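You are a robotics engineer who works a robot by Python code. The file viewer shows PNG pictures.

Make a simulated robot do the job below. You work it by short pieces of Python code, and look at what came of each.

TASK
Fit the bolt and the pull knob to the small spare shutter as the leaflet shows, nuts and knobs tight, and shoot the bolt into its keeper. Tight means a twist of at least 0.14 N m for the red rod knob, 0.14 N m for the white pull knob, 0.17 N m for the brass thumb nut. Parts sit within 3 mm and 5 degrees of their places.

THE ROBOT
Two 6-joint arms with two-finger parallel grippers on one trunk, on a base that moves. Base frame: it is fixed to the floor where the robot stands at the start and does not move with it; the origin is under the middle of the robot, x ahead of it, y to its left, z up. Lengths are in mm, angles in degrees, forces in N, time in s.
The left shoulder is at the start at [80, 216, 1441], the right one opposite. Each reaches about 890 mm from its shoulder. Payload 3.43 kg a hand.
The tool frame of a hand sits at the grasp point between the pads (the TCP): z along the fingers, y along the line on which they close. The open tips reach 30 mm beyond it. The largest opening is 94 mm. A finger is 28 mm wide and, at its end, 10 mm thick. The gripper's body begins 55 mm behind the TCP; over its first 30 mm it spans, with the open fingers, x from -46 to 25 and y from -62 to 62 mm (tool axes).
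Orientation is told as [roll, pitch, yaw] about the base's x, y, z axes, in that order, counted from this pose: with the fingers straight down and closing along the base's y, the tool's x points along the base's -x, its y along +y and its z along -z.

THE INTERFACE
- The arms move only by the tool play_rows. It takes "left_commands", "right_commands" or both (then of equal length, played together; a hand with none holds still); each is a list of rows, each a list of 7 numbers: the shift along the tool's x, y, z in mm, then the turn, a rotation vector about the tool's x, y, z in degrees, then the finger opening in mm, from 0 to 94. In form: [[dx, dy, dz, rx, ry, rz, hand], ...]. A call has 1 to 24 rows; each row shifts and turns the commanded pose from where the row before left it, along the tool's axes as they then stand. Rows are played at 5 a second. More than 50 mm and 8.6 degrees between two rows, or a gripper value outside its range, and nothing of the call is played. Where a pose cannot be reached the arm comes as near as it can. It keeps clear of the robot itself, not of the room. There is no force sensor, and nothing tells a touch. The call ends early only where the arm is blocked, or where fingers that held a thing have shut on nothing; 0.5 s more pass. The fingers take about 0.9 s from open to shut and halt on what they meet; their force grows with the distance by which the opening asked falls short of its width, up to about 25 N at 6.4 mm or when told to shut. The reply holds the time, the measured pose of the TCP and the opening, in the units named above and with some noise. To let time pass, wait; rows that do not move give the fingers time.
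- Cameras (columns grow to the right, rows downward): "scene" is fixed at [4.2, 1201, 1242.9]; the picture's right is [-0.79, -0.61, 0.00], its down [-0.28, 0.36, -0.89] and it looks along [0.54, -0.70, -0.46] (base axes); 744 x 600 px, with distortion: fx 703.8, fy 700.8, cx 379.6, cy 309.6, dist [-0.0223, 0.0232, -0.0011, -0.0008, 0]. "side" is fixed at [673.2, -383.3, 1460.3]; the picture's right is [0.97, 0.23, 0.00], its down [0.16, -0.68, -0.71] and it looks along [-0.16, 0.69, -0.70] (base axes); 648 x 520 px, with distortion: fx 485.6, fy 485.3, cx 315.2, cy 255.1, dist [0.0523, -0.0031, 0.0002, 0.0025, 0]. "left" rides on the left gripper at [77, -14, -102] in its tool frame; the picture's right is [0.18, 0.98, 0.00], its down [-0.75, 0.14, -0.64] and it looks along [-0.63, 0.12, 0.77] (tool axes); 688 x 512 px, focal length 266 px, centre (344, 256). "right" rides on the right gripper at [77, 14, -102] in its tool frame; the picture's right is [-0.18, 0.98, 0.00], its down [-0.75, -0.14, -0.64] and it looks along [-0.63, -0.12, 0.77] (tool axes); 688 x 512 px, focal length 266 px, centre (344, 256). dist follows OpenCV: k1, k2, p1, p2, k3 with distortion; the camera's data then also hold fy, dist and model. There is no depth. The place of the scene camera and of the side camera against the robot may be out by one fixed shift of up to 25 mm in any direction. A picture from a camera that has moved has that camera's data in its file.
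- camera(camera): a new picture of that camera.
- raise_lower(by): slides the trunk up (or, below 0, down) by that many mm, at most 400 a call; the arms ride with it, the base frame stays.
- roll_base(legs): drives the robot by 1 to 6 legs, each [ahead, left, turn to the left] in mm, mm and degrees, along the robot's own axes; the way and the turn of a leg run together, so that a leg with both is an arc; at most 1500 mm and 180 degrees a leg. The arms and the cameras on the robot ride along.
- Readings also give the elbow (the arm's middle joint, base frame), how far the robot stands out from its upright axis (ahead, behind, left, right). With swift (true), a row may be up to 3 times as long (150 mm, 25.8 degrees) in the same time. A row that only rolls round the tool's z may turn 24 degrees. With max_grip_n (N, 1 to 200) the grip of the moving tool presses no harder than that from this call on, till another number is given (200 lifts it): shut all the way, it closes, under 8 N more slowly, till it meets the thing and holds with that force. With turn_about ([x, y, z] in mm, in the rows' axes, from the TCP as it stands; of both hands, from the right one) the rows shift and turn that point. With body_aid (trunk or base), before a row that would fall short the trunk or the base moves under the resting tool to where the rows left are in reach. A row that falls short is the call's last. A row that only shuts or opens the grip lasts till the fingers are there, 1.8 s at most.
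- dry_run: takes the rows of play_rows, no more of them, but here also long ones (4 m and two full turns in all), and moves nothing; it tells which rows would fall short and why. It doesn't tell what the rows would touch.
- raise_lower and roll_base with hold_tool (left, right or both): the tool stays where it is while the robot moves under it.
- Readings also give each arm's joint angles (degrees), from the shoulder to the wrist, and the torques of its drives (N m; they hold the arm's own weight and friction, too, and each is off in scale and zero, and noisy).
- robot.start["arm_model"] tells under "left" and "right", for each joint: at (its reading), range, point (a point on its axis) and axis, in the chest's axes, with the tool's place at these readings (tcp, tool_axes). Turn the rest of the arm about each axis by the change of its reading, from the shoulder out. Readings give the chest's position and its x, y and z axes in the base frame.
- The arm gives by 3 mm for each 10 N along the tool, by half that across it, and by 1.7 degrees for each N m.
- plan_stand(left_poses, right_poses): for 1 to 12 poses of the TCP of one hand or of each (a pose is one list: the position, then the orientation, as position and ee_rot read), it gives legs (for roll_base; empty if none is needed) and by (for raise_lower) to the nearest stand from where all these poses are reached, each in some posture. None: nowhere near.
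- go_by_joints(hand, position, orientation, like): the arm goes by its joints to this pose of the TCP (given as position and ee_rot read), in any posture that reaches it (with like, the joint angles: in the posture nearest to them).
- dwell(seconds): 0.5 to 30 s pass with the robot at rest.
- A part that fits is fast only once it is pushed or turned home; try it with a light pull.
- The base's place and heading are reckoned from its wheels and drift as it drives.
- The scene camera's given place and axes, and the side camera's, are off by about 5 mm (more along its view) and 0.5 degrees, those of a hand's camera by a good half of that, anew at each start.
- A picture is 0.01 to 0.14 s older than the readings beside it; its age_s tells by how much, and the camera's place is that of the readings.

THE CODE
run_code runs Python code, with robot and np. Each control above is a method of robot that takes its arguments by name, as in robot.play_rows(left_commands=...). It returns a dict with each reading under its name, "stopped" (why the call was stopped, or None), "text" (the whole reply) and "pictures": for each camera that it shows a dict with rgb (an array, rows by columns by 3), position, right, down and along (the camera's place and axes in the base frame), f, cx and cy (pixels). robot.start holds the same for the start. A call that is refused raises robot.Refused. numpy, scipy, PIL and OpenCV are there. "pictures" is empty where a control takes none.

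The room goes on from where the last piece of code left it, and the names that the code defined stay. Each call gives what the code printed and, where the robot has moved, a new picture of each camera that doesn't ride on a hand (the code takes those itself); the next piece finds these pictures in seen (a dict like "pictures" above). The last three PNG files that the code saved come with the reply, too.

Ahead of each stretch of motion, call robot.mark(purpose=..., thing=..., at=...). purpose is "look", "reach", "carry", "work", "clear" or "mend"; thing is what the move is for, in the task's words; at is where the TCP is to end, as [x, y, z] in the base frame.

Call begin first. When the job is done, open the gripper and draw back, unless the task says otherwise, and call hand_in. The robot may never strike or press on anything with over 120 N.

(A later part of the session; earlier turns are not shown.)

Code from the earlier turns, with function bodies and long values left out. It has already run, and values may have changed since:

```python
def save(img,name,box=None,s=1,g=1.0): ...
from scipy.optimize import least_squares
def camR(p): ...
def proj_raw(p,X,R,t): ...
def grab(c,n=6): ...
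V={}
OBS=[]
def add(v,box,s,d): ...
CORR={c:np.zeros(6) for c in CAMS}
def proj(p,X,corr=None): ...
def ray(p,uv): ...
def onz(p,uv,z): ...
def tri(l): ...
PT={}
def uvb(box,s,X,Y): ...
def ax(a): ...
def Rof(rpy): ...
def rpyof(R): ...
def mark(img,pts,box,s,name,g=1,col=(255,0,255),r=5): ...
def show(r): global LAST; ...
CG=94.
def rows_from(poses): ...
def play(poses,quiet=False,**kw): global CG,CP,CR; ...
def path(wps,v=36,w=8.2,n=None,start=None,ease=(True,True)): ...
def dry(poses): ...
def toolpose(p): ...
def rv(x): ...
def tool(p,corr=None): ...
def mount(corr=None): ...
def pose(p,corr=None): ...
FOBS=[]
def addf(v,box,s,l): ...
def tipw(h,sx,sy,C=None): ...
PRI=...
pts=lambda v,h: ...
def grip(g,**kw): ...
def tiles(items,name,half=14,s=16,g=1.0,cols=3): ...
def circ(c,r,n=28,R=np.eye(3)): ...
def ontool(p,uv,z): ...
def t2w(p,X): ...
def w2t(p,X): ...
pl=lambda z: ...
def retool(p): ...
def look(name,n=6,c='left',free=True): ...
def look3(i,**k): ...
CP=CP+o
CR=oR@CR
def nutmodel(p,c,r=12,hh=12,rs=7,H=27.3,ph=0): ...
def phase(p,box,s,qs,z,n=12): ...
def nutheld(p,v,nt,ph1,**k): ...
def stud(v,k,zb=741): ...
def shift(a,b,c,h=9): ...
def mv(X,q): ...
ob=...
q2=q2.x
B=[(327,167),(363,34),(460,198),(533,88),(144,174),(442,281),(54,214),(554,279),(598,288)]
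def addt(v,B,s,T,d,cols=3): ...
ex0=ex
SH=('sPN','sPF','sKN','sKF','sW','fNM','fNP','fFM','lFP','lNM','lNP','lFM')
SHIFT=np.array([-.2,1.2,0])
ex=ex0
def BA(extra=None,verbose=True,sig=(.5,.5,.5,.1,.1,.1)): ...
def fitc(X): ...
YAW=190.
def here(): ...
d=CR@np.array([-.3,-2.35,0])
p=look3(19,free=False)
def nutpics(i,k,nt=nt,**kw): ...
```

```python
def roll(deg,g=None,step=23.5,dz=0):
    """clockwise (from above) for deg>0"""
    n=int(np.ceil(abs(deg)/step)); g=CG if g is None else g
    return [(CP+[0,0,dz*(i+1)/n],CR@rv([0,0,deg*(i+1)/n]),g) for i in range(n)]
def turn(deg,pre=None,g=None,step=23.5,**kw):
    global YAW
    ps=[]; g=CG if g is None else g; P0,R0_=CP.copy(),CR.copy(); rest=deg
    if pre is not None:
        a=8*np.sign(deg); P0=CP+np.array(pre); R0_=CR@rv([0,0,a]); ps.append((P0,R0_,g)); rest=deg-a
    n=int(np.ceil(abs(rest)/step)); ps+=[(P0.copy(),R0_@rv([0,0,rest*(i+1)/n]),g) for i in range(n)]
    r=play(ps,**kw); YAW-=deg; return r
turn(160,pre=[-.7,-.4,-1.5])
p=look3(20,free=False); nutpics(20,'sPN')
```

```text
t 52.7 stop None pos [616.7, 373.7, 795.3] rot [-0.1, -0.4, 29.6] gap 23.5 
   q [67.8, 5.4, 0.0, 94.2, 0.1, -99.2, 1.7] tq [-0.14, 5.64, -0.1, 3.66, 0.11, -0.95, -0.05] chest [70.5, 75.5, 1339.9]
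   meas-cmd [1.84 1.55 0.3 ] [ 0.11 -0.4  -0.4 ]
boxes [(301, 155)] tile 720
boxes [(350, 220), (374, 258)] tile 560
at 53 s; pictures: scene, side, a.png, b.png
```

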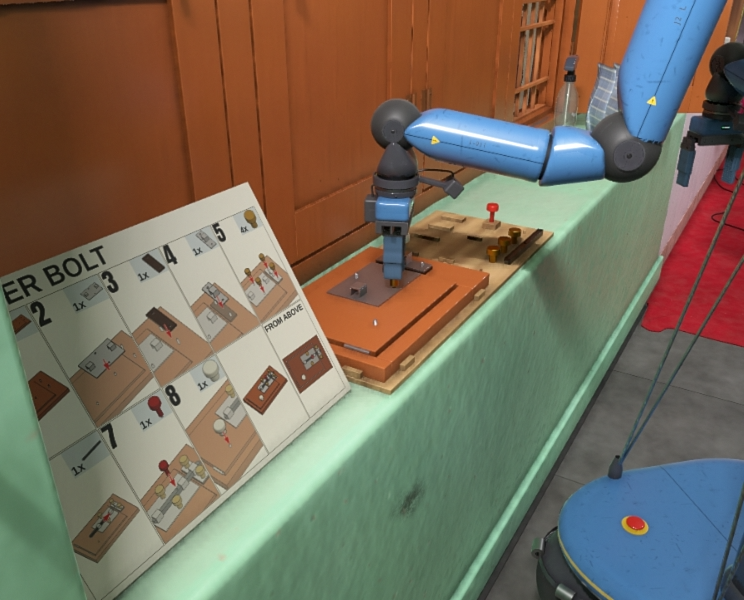

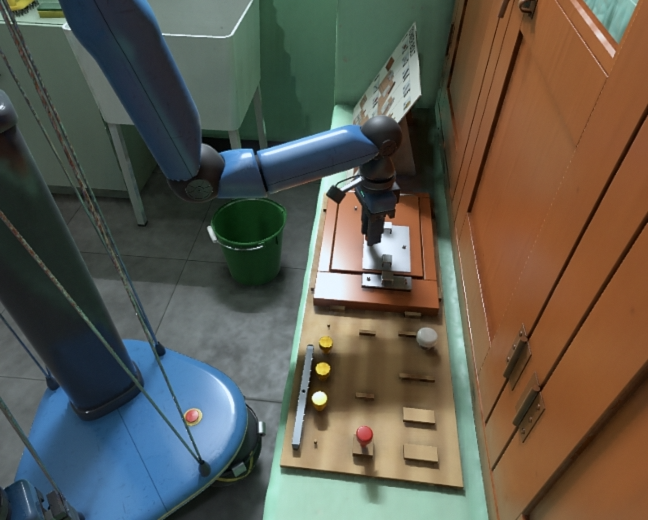

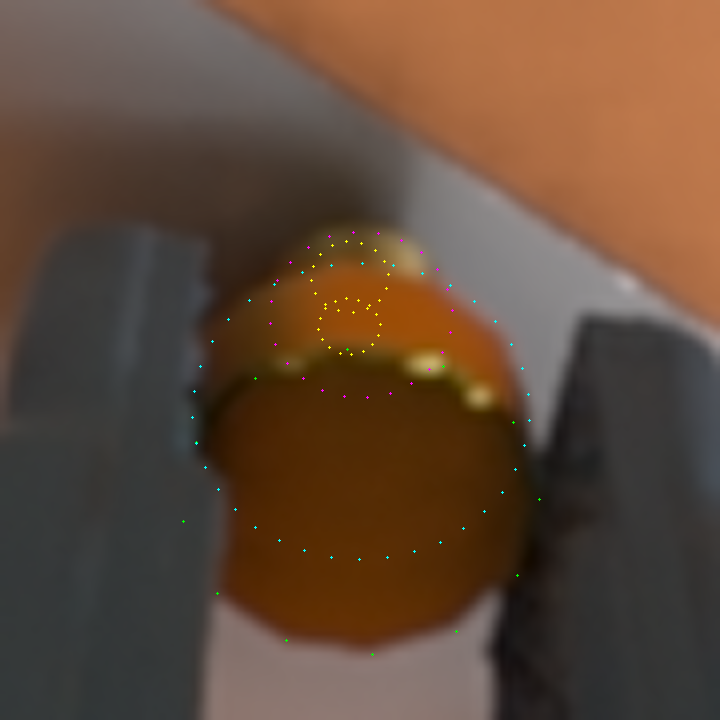

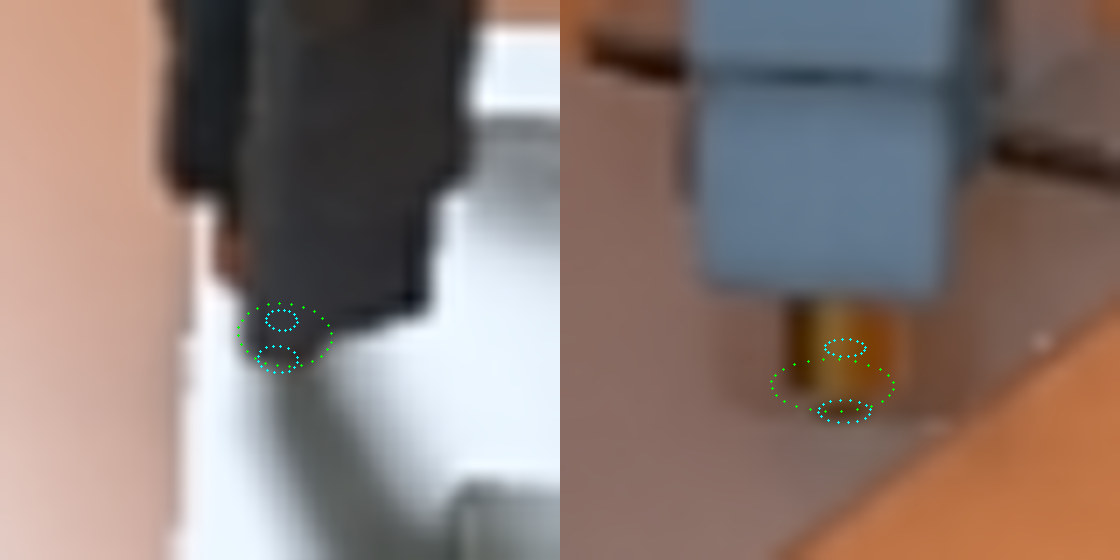

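```python
turn(168,pre=[.3,.2,-.5])
p=look3(21,free=False); nutpics(21,'sPN')
```

```text
t 54.6 stop None pos [615.4, 372.9, 795.7] rot [0.1, -0.1, -138.2] gap 23.5 
   q [67.8, 5.7, 0.0, 93.7, 0.1, -99.5, -166.0] tq [0.43, 7.09, -0.22, 3.97, -0.07, 0.1, -0.06] chest [69.5, 75.1, 1340.5]
   meas-cmd [0.24 0.55 1.2 ] [-0.14  0.01 -0.2 ]
boxes [(301, 155)] tile 720
boxes [(350, 220), (374, 258)] tile 560
at 55 s; pictures: scene, side, a.png, b.png
```

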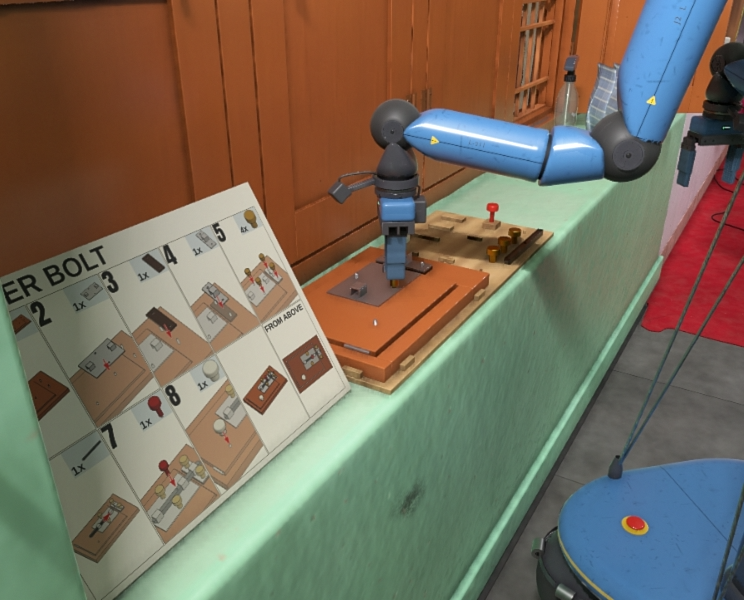

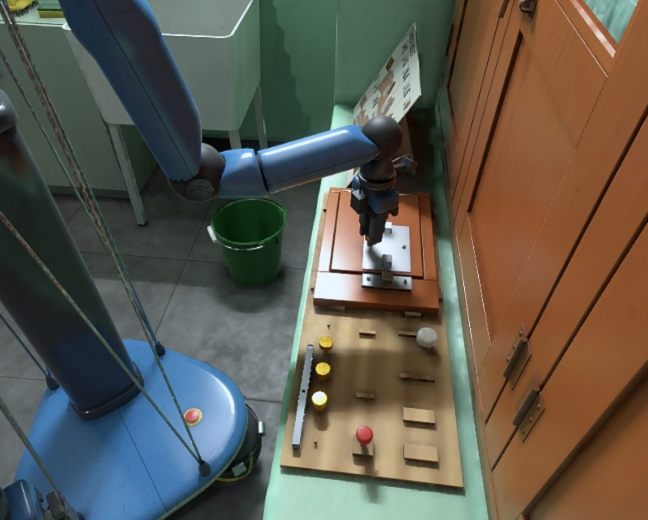

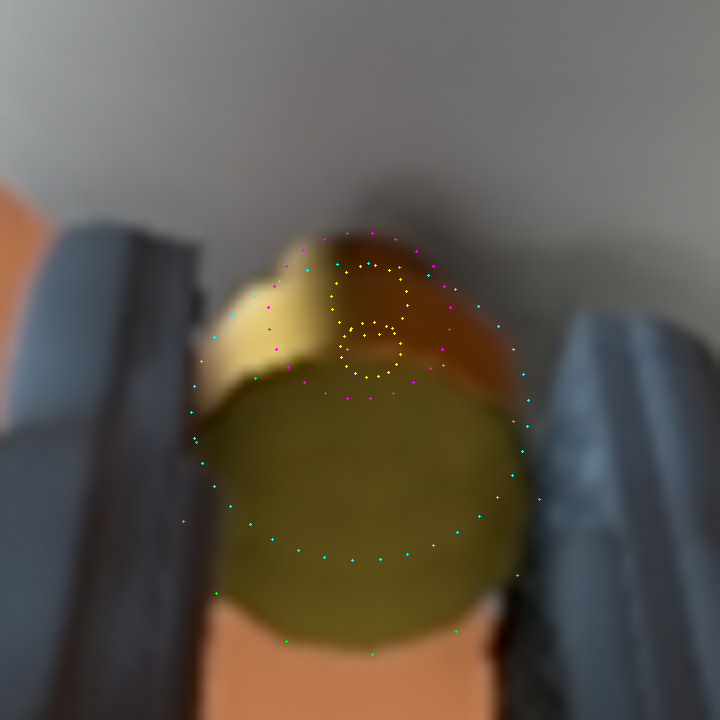

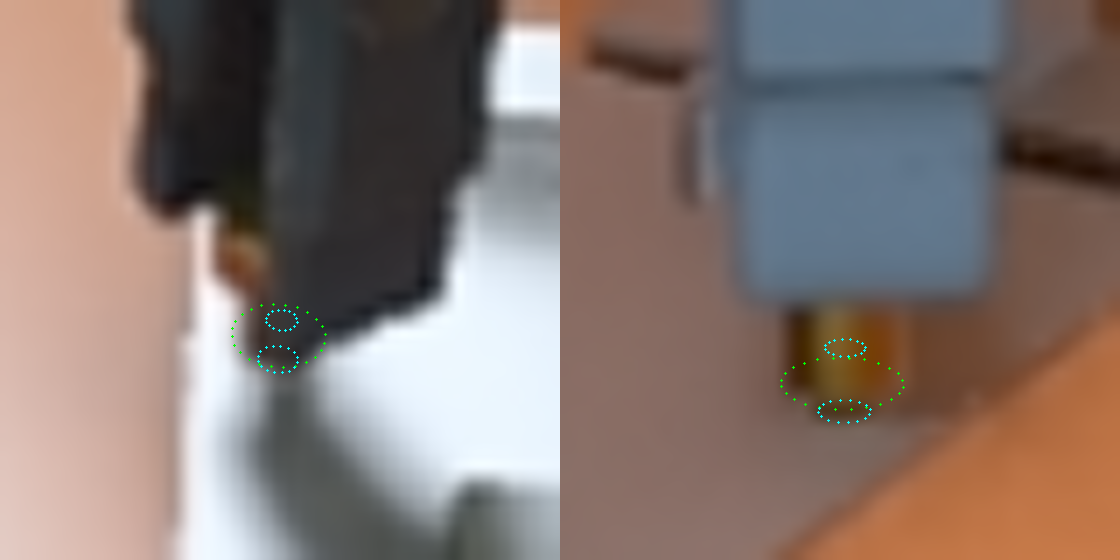

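```python
def wshift(i,j):
    X=tool(V['l%s'%i])[1]+[0,0,205]; ob=[(V[c+str(i)],shift(V[c+str(i)],V[c+str(j)],proj(V[c+str(i)],X+[0,0,12])[0],24)) for c in 'sc']
    return least_squares(lambda q:np.concatenate([(proj(p,X+q)-proj(p,X))[0]-d for p,d in ob]),[0,0,0]).x
print(wshift(19,20),wshift(20,21),wshift(19,21))
save(V['l21']['rgb'],'a.png',s=2); save(V['l20']['rgb'],'b.png',s=2)
```

```text
[-1.23 -1.43 -0.71] [ 0.33  0.86 -0.27] [-0.74 -0.56 -1.04]
at 55 s; pictures: a.png, b.png
```

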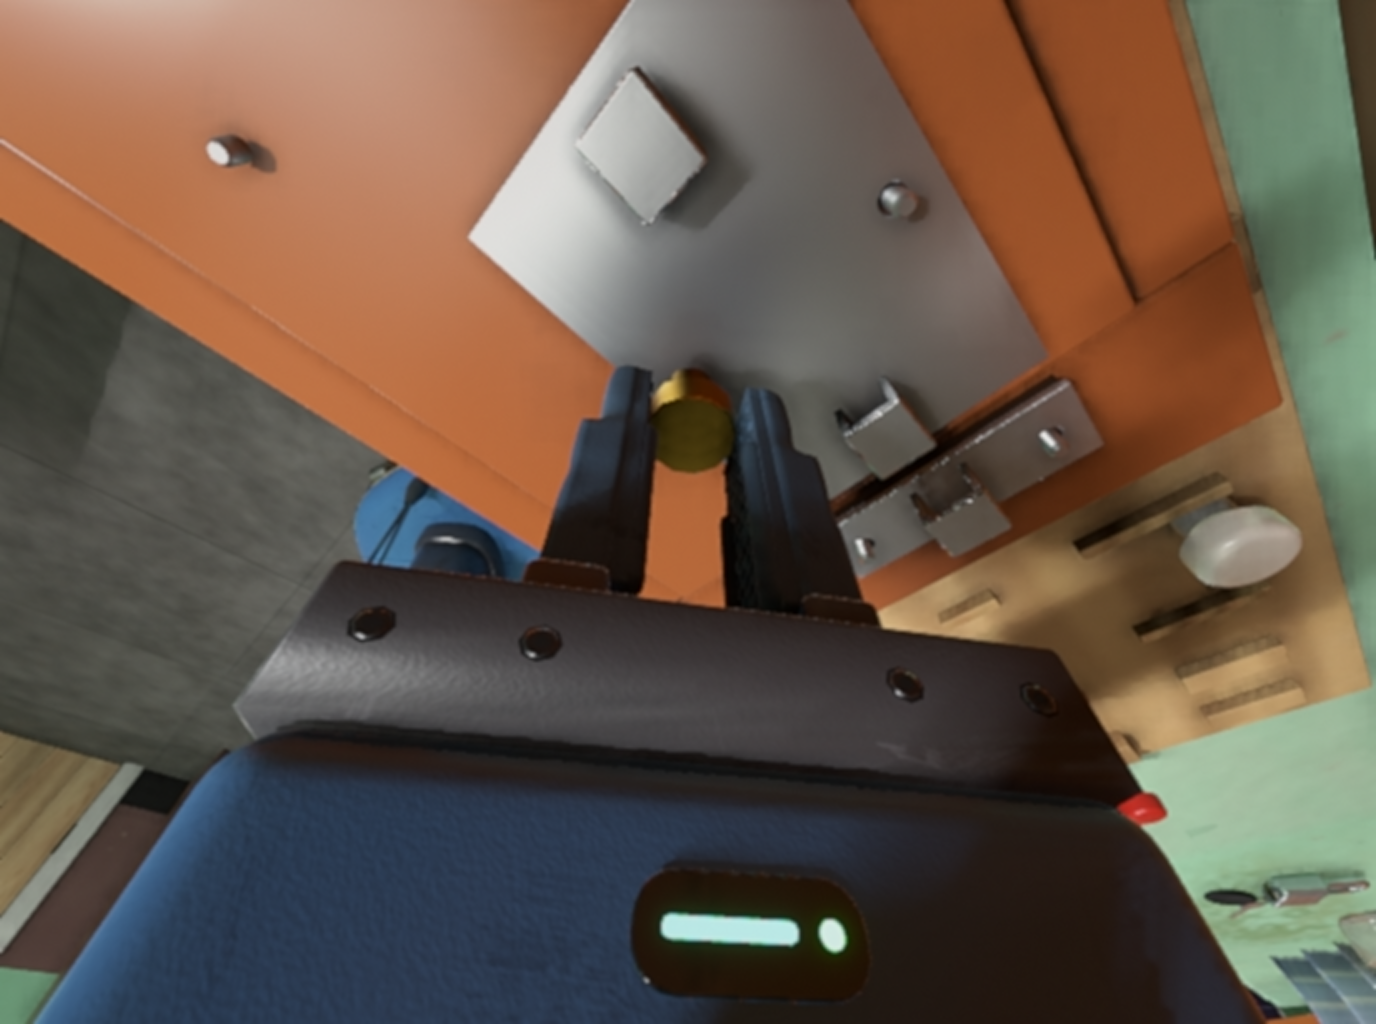

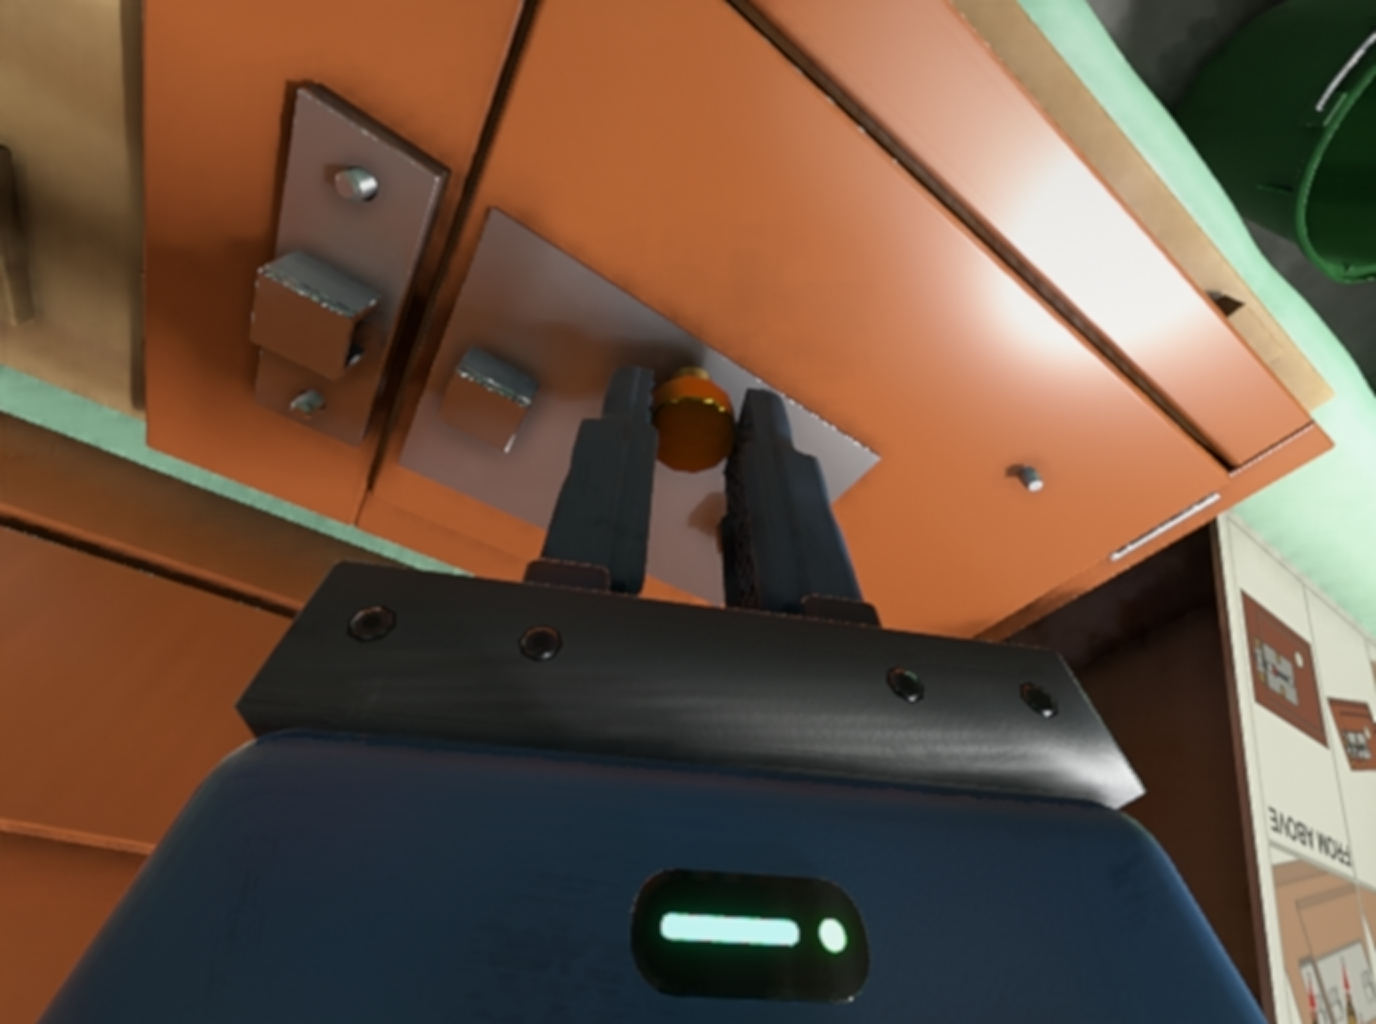

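```python
def rewind(deg,op=31,dz=0,**kw):
    global YAW
    P0=CP+[0,0,dz]; n=int(np.ceil(deg/23.8))
    ps=[(CP.copy(),CR.copy(),op)]+[(CP.copy(),CR@rv([0,0,-deg*(i+1)/n]),op) for i in range(n)]
    ps.append((ps[-1][0],ps[-1][1],0)); r=play(ps,**kw); YAW+=deg; return r
rewind(330)
look3(22,free=False)
r=turn(165)
look3(23,free=False)
if abs(r['left_joint torques'][6])<.15: r=turn(165)
p=look3(24,free=False); nutpics(24,'sPN'); print(wshift(21,22),wshift(22,23),wshift(23,24))
```

```text
t 59.7 stop None pos [615.8, 372.4, 791.9] rot [0.2, -0.1, -168.0] gap 23.7 
   q [67.9, 5.7, 0.0, 93.4, 0.2, -99.2, 164.0] tq [0.31, 8.58, -0.23, 4.5, 0.11, -0.06, -0.06] chest [69.8, 75.1, 1340.5]
   meas-cmd [ 0.64  0.05 -2.6 ] [-0.22  0.06  0.  ]
t 61.7 stop None pos [616.3, 372.5, 791.5] rot [-0.1, -0.2, 26.9] gap 23.6 
   q [67.8, 5.4, 0.0, 93.7, 0.0, -98.9, -1.1] tq [0.85, 7.65, -0.2, 4.55, -0.22, -0.74, -0.07] chest [70.9, 75.4, 1341.2]
   meas-cmd [ 1.14  0.15 -3.  ] [ 0.   -0.22 -0.1 ]
t 64.2 stop None pos [616.4, 373.3, 792.1] rot [0.0, -0.4, -138.0] gap 23.6 
   q [67.8, 5.7, 0.0, 93.3, 0.1, -99.4, -165.9] tq [-0.28, 11.51, -0.27, 7.12, -0.09, 0.06, 0.07] chest [70.8, 75.8, 1341.1]
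   meas-cmd [ 1.24  0.95 -2.4 ] [-0.27  0.3   0.  ]
boxes [(301, 155)] tile 720
boxes [(350, 220), (374, 258)] tile 560
[-0.39  0.94 -1.62] [-0.12 -0.9  -0.32] [ 0.55  1.45 -0.26]
at 64 s; pictures: scene, side, a.png, b.png
```

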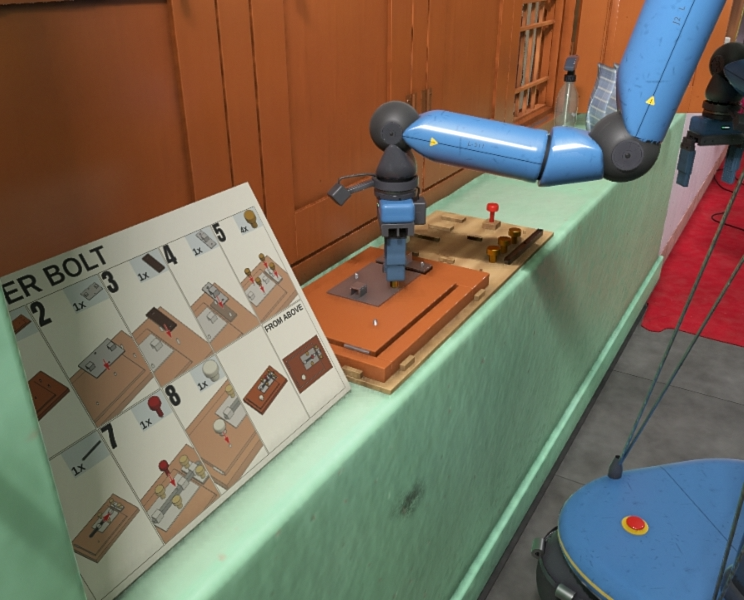

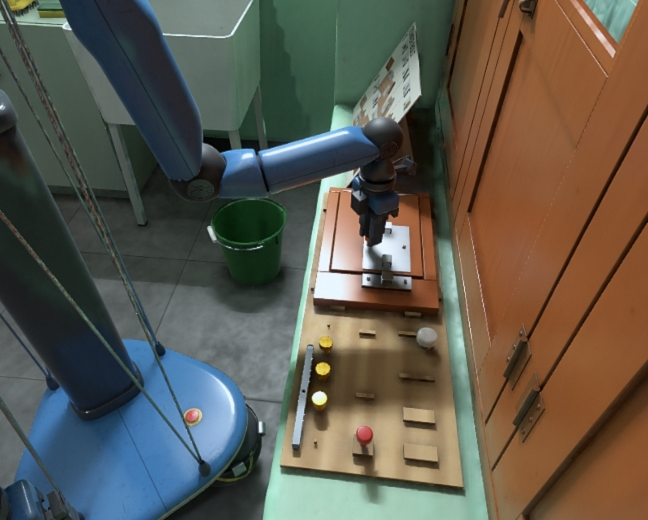

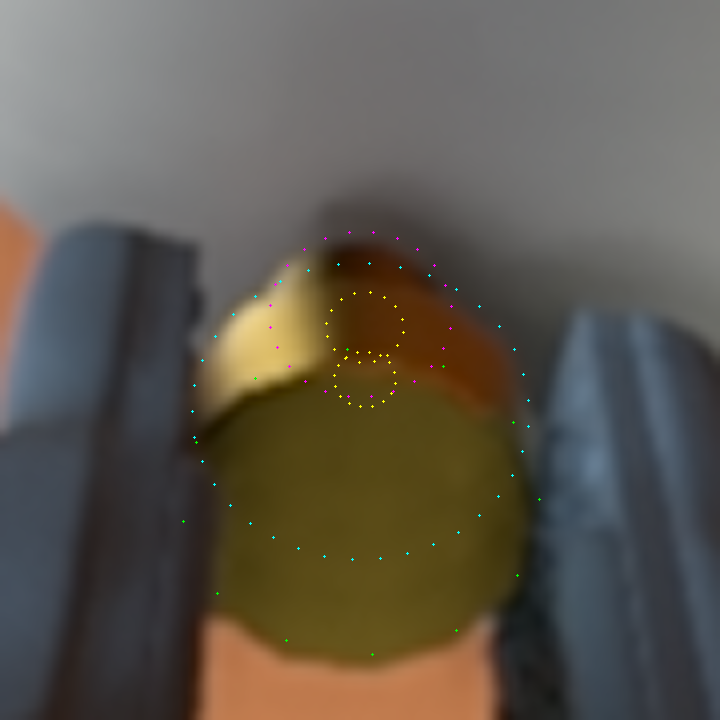

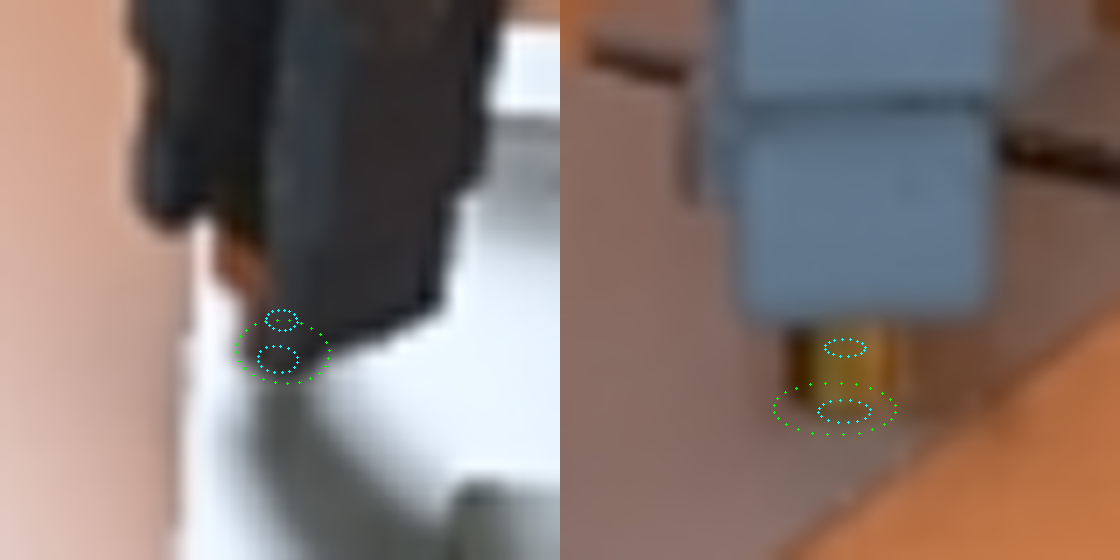

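```python
rewind(330)
look3(25,free=False)
r=turn(165,pre=[0,0,-.7])
look3(26,free=False)
if abs(r['left_joint torques'][6])<.15: r=turn(165)
p=look3(27,free=False); nutpics(27,'sPN'); print(wshift(24,25),wshift(25,26),wshift(26,27))
```

```text
t 70.0 stop None pos [615.9, 373.7, 794.6] rot [-0.1, -0.1, -168.2] gap 23.7 
   q [67.7, 5.8, 0.0, 93.7, -0.1, -99.6, 164.0] tq [-0.8, 7.38, -0.31, 4.0, 0.44, 0.13, -0.01] chest [68.5, 75.2, 1342.0]
   meas-cmd [0.74 1.35 0.1 ] [ 0.08  0.12 -0.2 ]
t 72.1 stop None pos [616.6, 372.1, 794.8] rot [0.2, 0.0, 27.3] gap 23.7 
   q [67.7, 5.7, 0.0, 93.7, -0.1, -99.4, -0.6] tq [-0.62, 6.16, -0.25, 3.65, 0.06, -0.16, -0.06] chest [69.6, 75.6, 1341.4]
   meas-cmd [ 1.44 -0.25  1.  ] [0.18 0.09 0.3 ]
t 74.2 stop None pos [616.8, 372.1, 794.7] rot [-0.1, -0.2, -138.6] gap 23.7 
   q [67.7, 5.7, 0.0, 93.6, -0.1, -99.4, -166.3] tq [-0.06, 7.24, -0.18, 4.21, 0.08, 0.13, -0.08] chest [69.5, 75.7, 1341.4]
   meas-cmd [ 1.64 -0.25  0.9 ] [-0.06  0.22 -0.6 ]
boxes [(301, 155)] tile 720
boxes [(350, 220), (374, 258)] tile 560
[ 0.31 -2.16  3.05] [ 0.06  0.26 -0.5 ] [-0.25 -0.09 -0.58]
at 74 s; pictures: scene, side, a.png, b.png
```

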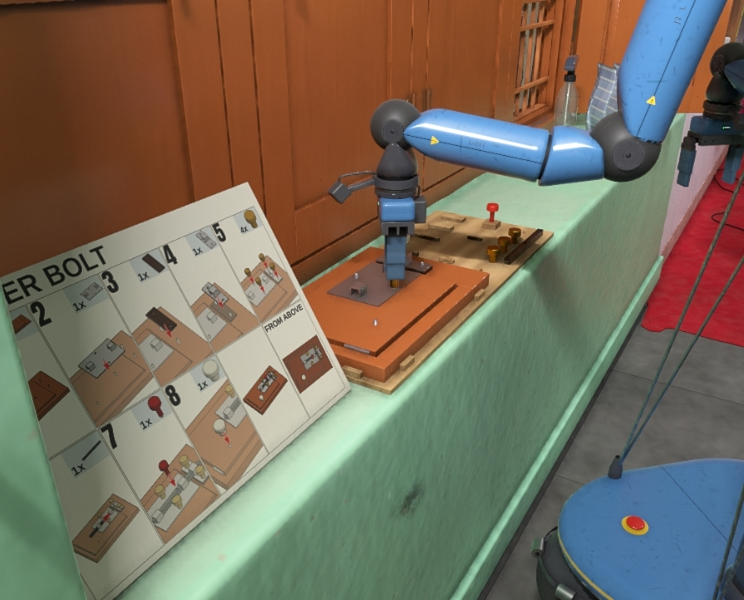

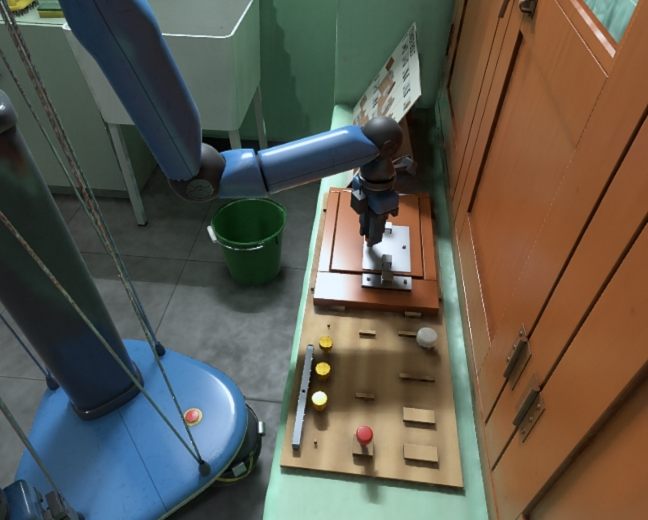

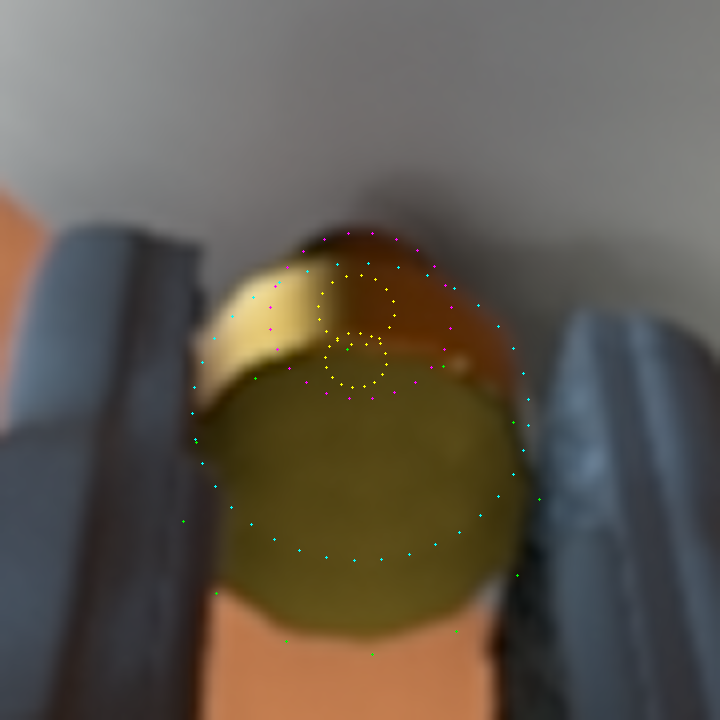

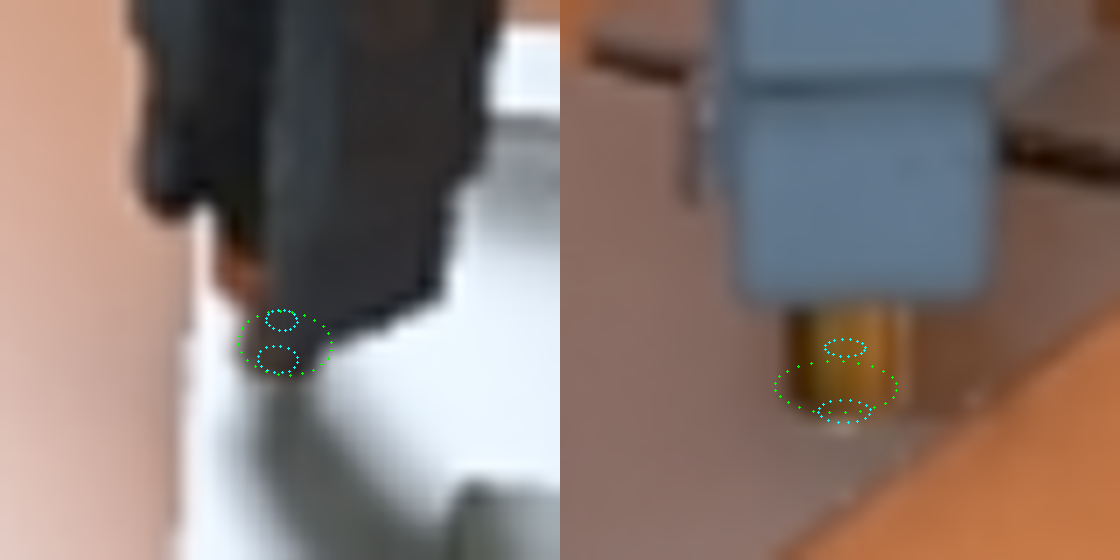

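```python
rewind(330)
look3(28,free=False)
for i in range(3):
    r=turn(110,pre=[0,0,-.7] if i==0 else None)
    p=look3(29+i,free=False)
    if abs(r['left_joint torques'][6])>.15: break
print(i,YAW); nutpics(29+i,'sPN')
tiles([(V['l%d'%j],(346,212),[]) for j in range(28,30+i)],'c.png',half=32,s=7,cols=2,g=.6);
```

```text
t 79.0 stop None pos [614.8, 372.4, 790.8] rot [0.0, 0.0, -168.0] gap 23.8 
   q [67.8, 5.5, 0.0, 93.5, 0.0, -99.1, 164.1] tq [0.1, 8.1, -0.13, 4.8, 0.06, 0.1, -0.05] chest [69.7, 75.8, 1341.4]
   meas-cmd [-0.36  0.05 -3.  ] [0. 0. 0.]
t 80.8 stop None pos [617.0, 372.5, 792.3] rot [-0.1, 0.0, 81.6] gap 23.8 
   q [67.9, 5.5, 0.0, 93.6, 0.0, -98.9, 53.6] tq [-0.72, 7.42, -0.14, 4.73, 0.26, -0.58, -0.06] chest [71.0, 75.6, 1341.3]
   meas-cmd [ 1.84  0.15 -0.8 ] [-0.01 -0.1  -0.4 ]
t 82.1 stop None pos [616.9, 372.1, 792.3] rot [0.2, -0.1, -28.4] gap 23.8 
   q [67.7, 5.5, 0.0, 93.5, 0.0, -98.9, -56.2] tq [1.07, 7.08, -0.24, 4.73, -0.53, -0.76, -0.08] chest [71.0, 75.4, 1341.4]
   meas-cmd [ 1.74 -0.25 -0.8 ] [ 0.13 -0.18 -0.4 ]
t 84.0 stop None pos [616.0, 371.5, 789.9] rot [0.0, -0.2, -138.1] gap 23.8 
   q [67.8, 5.6, 0.0, 93.4, 0.1, -99.1, -166.0] tq [0.57, 9.64, -0.35, 5.86, 0.14, -0.02, 0.0] chest [70.5, 75.7, 1341.3]
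   meas-cmd [ 0.84 -0.85 -3.2 ] [-0.13  0.15 -0.1 ]
2 -138.0
boxes [(301, 155)] tile 720
boxes [(350, 220), (374, 258)] tile 560
boxes [(314, 180), (314, 180), (314, 180), (314, 180)] tile 448
at 84 s; pictures: scene, side, a.png, b.png, c.png
```

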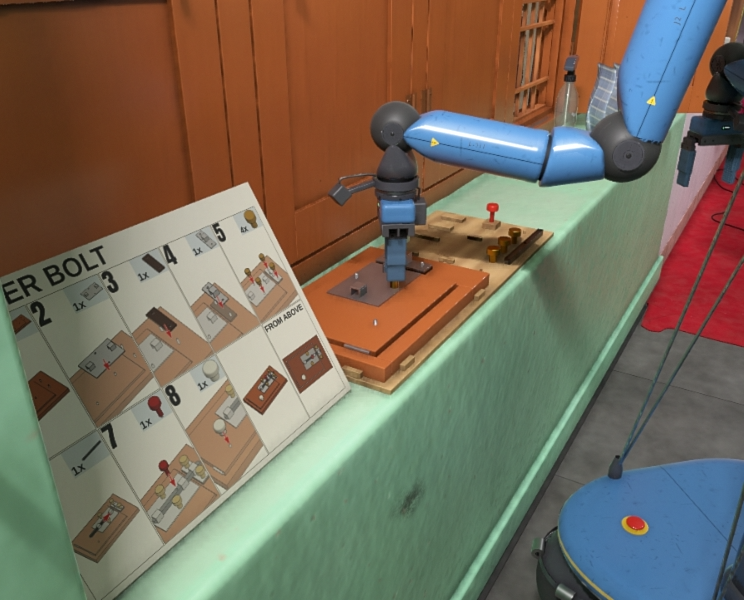

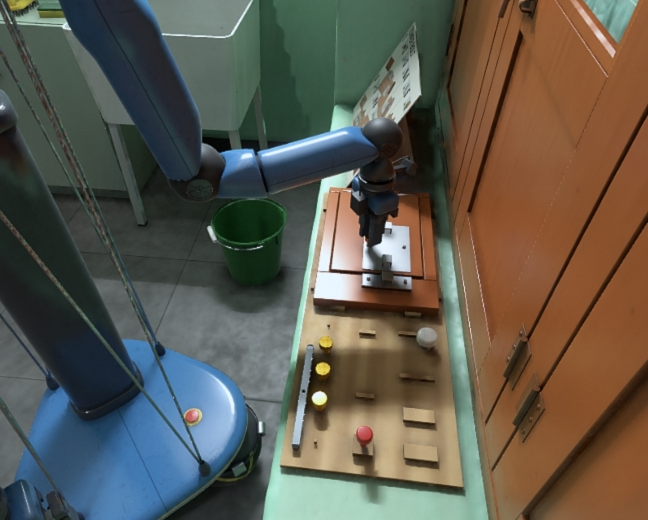

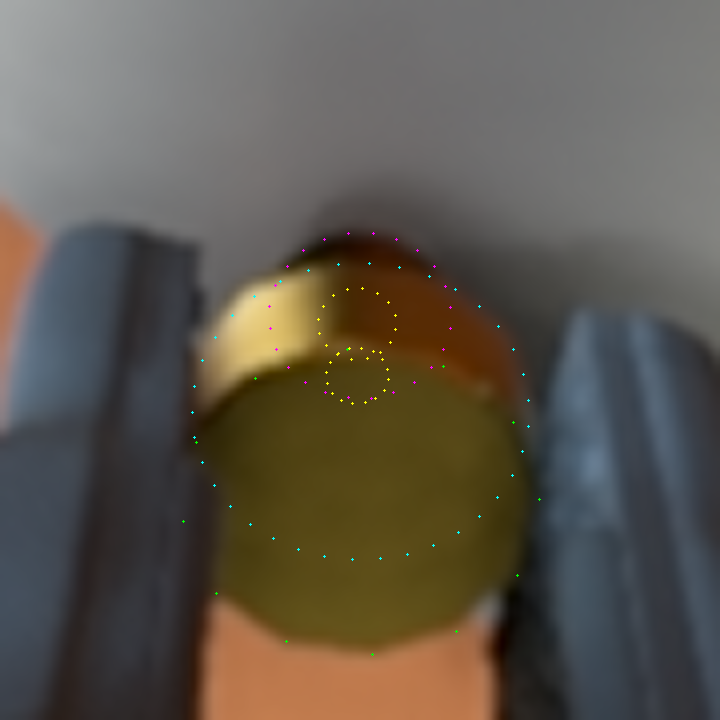

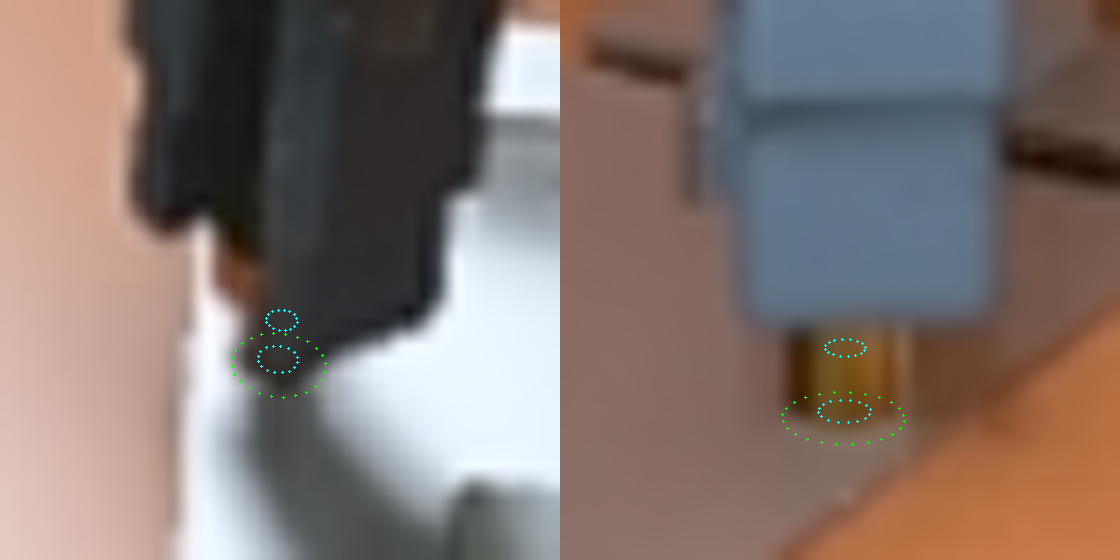

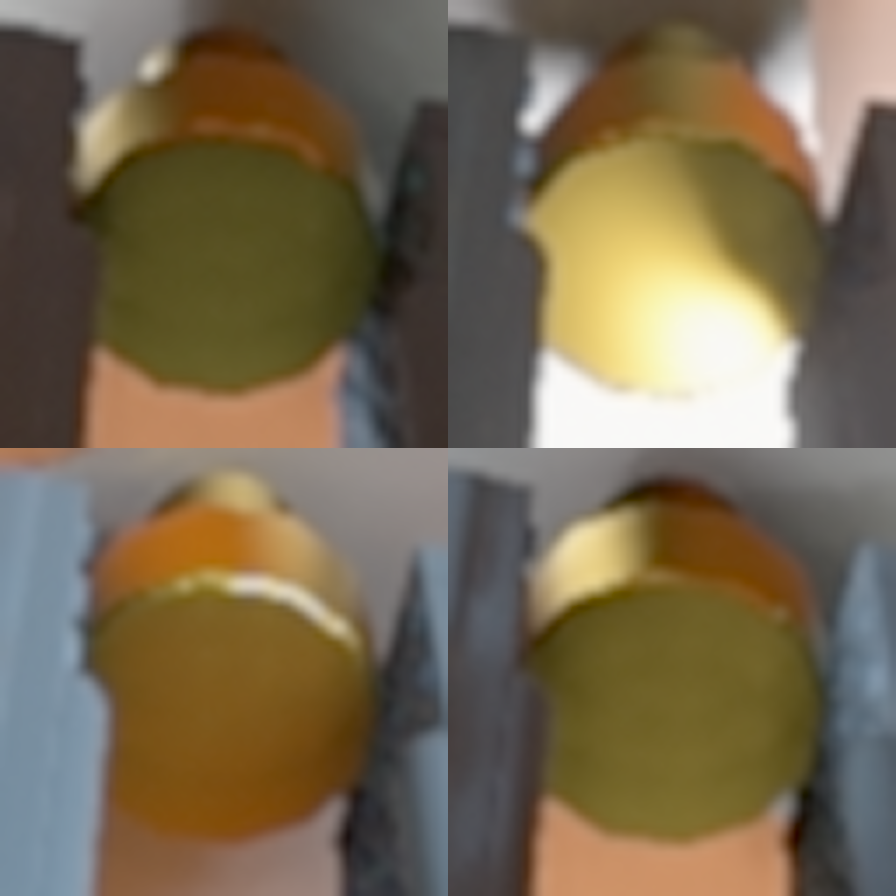

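```python
NI=32
def stroke(deg,n=3,dz=-.7,thr=.15):
    global NI
    ids=[]
    for i in range(n):
        r=turn(deg/n,pre=[0,0,dz] if (i==0 and dz) else None)
        look3(NI,free=False); ids.append(NI); NI+=1
        if abs(r['left_joint torques'][6])>thr: break
    print('ids',ids,'YAW',YAW); return ids
rewind(330); ids=stroke(330)
nutpics(ids[-1],'sPN')
tiles([(V['l%d'%j],(346,212),[]) for j in ids],'c.png',half=32,s=7,cols=3,g=.6);
```

```text
t 89.4 stop None pos [615.4, 372.5, 791.8] rot [0.2, -0.2, -168.2] gap 23.8 
   q [67.9, 5.6, 0.0, 93.5, 0.1, -99.3, 164.0] tq [0.07, 9.49, -0.26, 5.2, 0.08, 0.12, -0.04] chest [69.7, 75.4, 1340.5]
   meas-cmd [ 0.24  0.15 -1.3 ] [-0.24  0.15 -0.2 ]
t 91.0 stop None pos [616.5, 373.5, 792.2] rot [0.0, -0.3, 81.8] gap 23.8 
   q [67.6, 5.5, 0.0, 93.7, -0.3, -98.9, 54.0] tq [-1.27, 8.37, -0.28, 5.09, 0.72, -0.43, -0.09] chest [69.8, 75.8, 1340.5]
   meas-cmd [ 1.34  1.15 -0.2 ] [ 0.3  -0.04 -0.2 ]
t 92.4 stop None pos [615.6, 371.7, 792.5] rot [0.3, 0.1, -28.0] gap 23.7 
   q [67.4, 5.6, 0.0, 93.6, -0.3, -98.9, -55.6] tq [-1.75, 6.96, -0.17, 4.13, 0.53, -0.15, -0.1] chest [69.2, 75.5, 1340.5]
   meas-cmd [ 0.44 -0.65  0.1 ] [ 0.31 -0.05 -0.  ]
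t 94.3 stop None pos [616.5, 372.4, 791.8] rot [0.0, -0.3, -138.1] gap 23.7 
   q [67.9, 5.7, 0.0, 93.4, 0.2, -99.4, -166.1] tq [0.22, 7.98, -0.17, 3.99, 0.08, 0.39, -0.03] chest [69.2, 75.1, 1340.5]
   meas-cmd [ 1.34  0.05 -0.6 ] [-0.2   0.22 -0.1 ]
ids [32, 33, 34] YAW -138.0
boxes [(301, 155)] tile 720
boxes [(350, 220), (374, 258)] tile 560
boxes [(314, 180), (314, 180), (314, 180)] tile 448
at 94 s; pictures: scene, side, a.png, b.png, c.png
```

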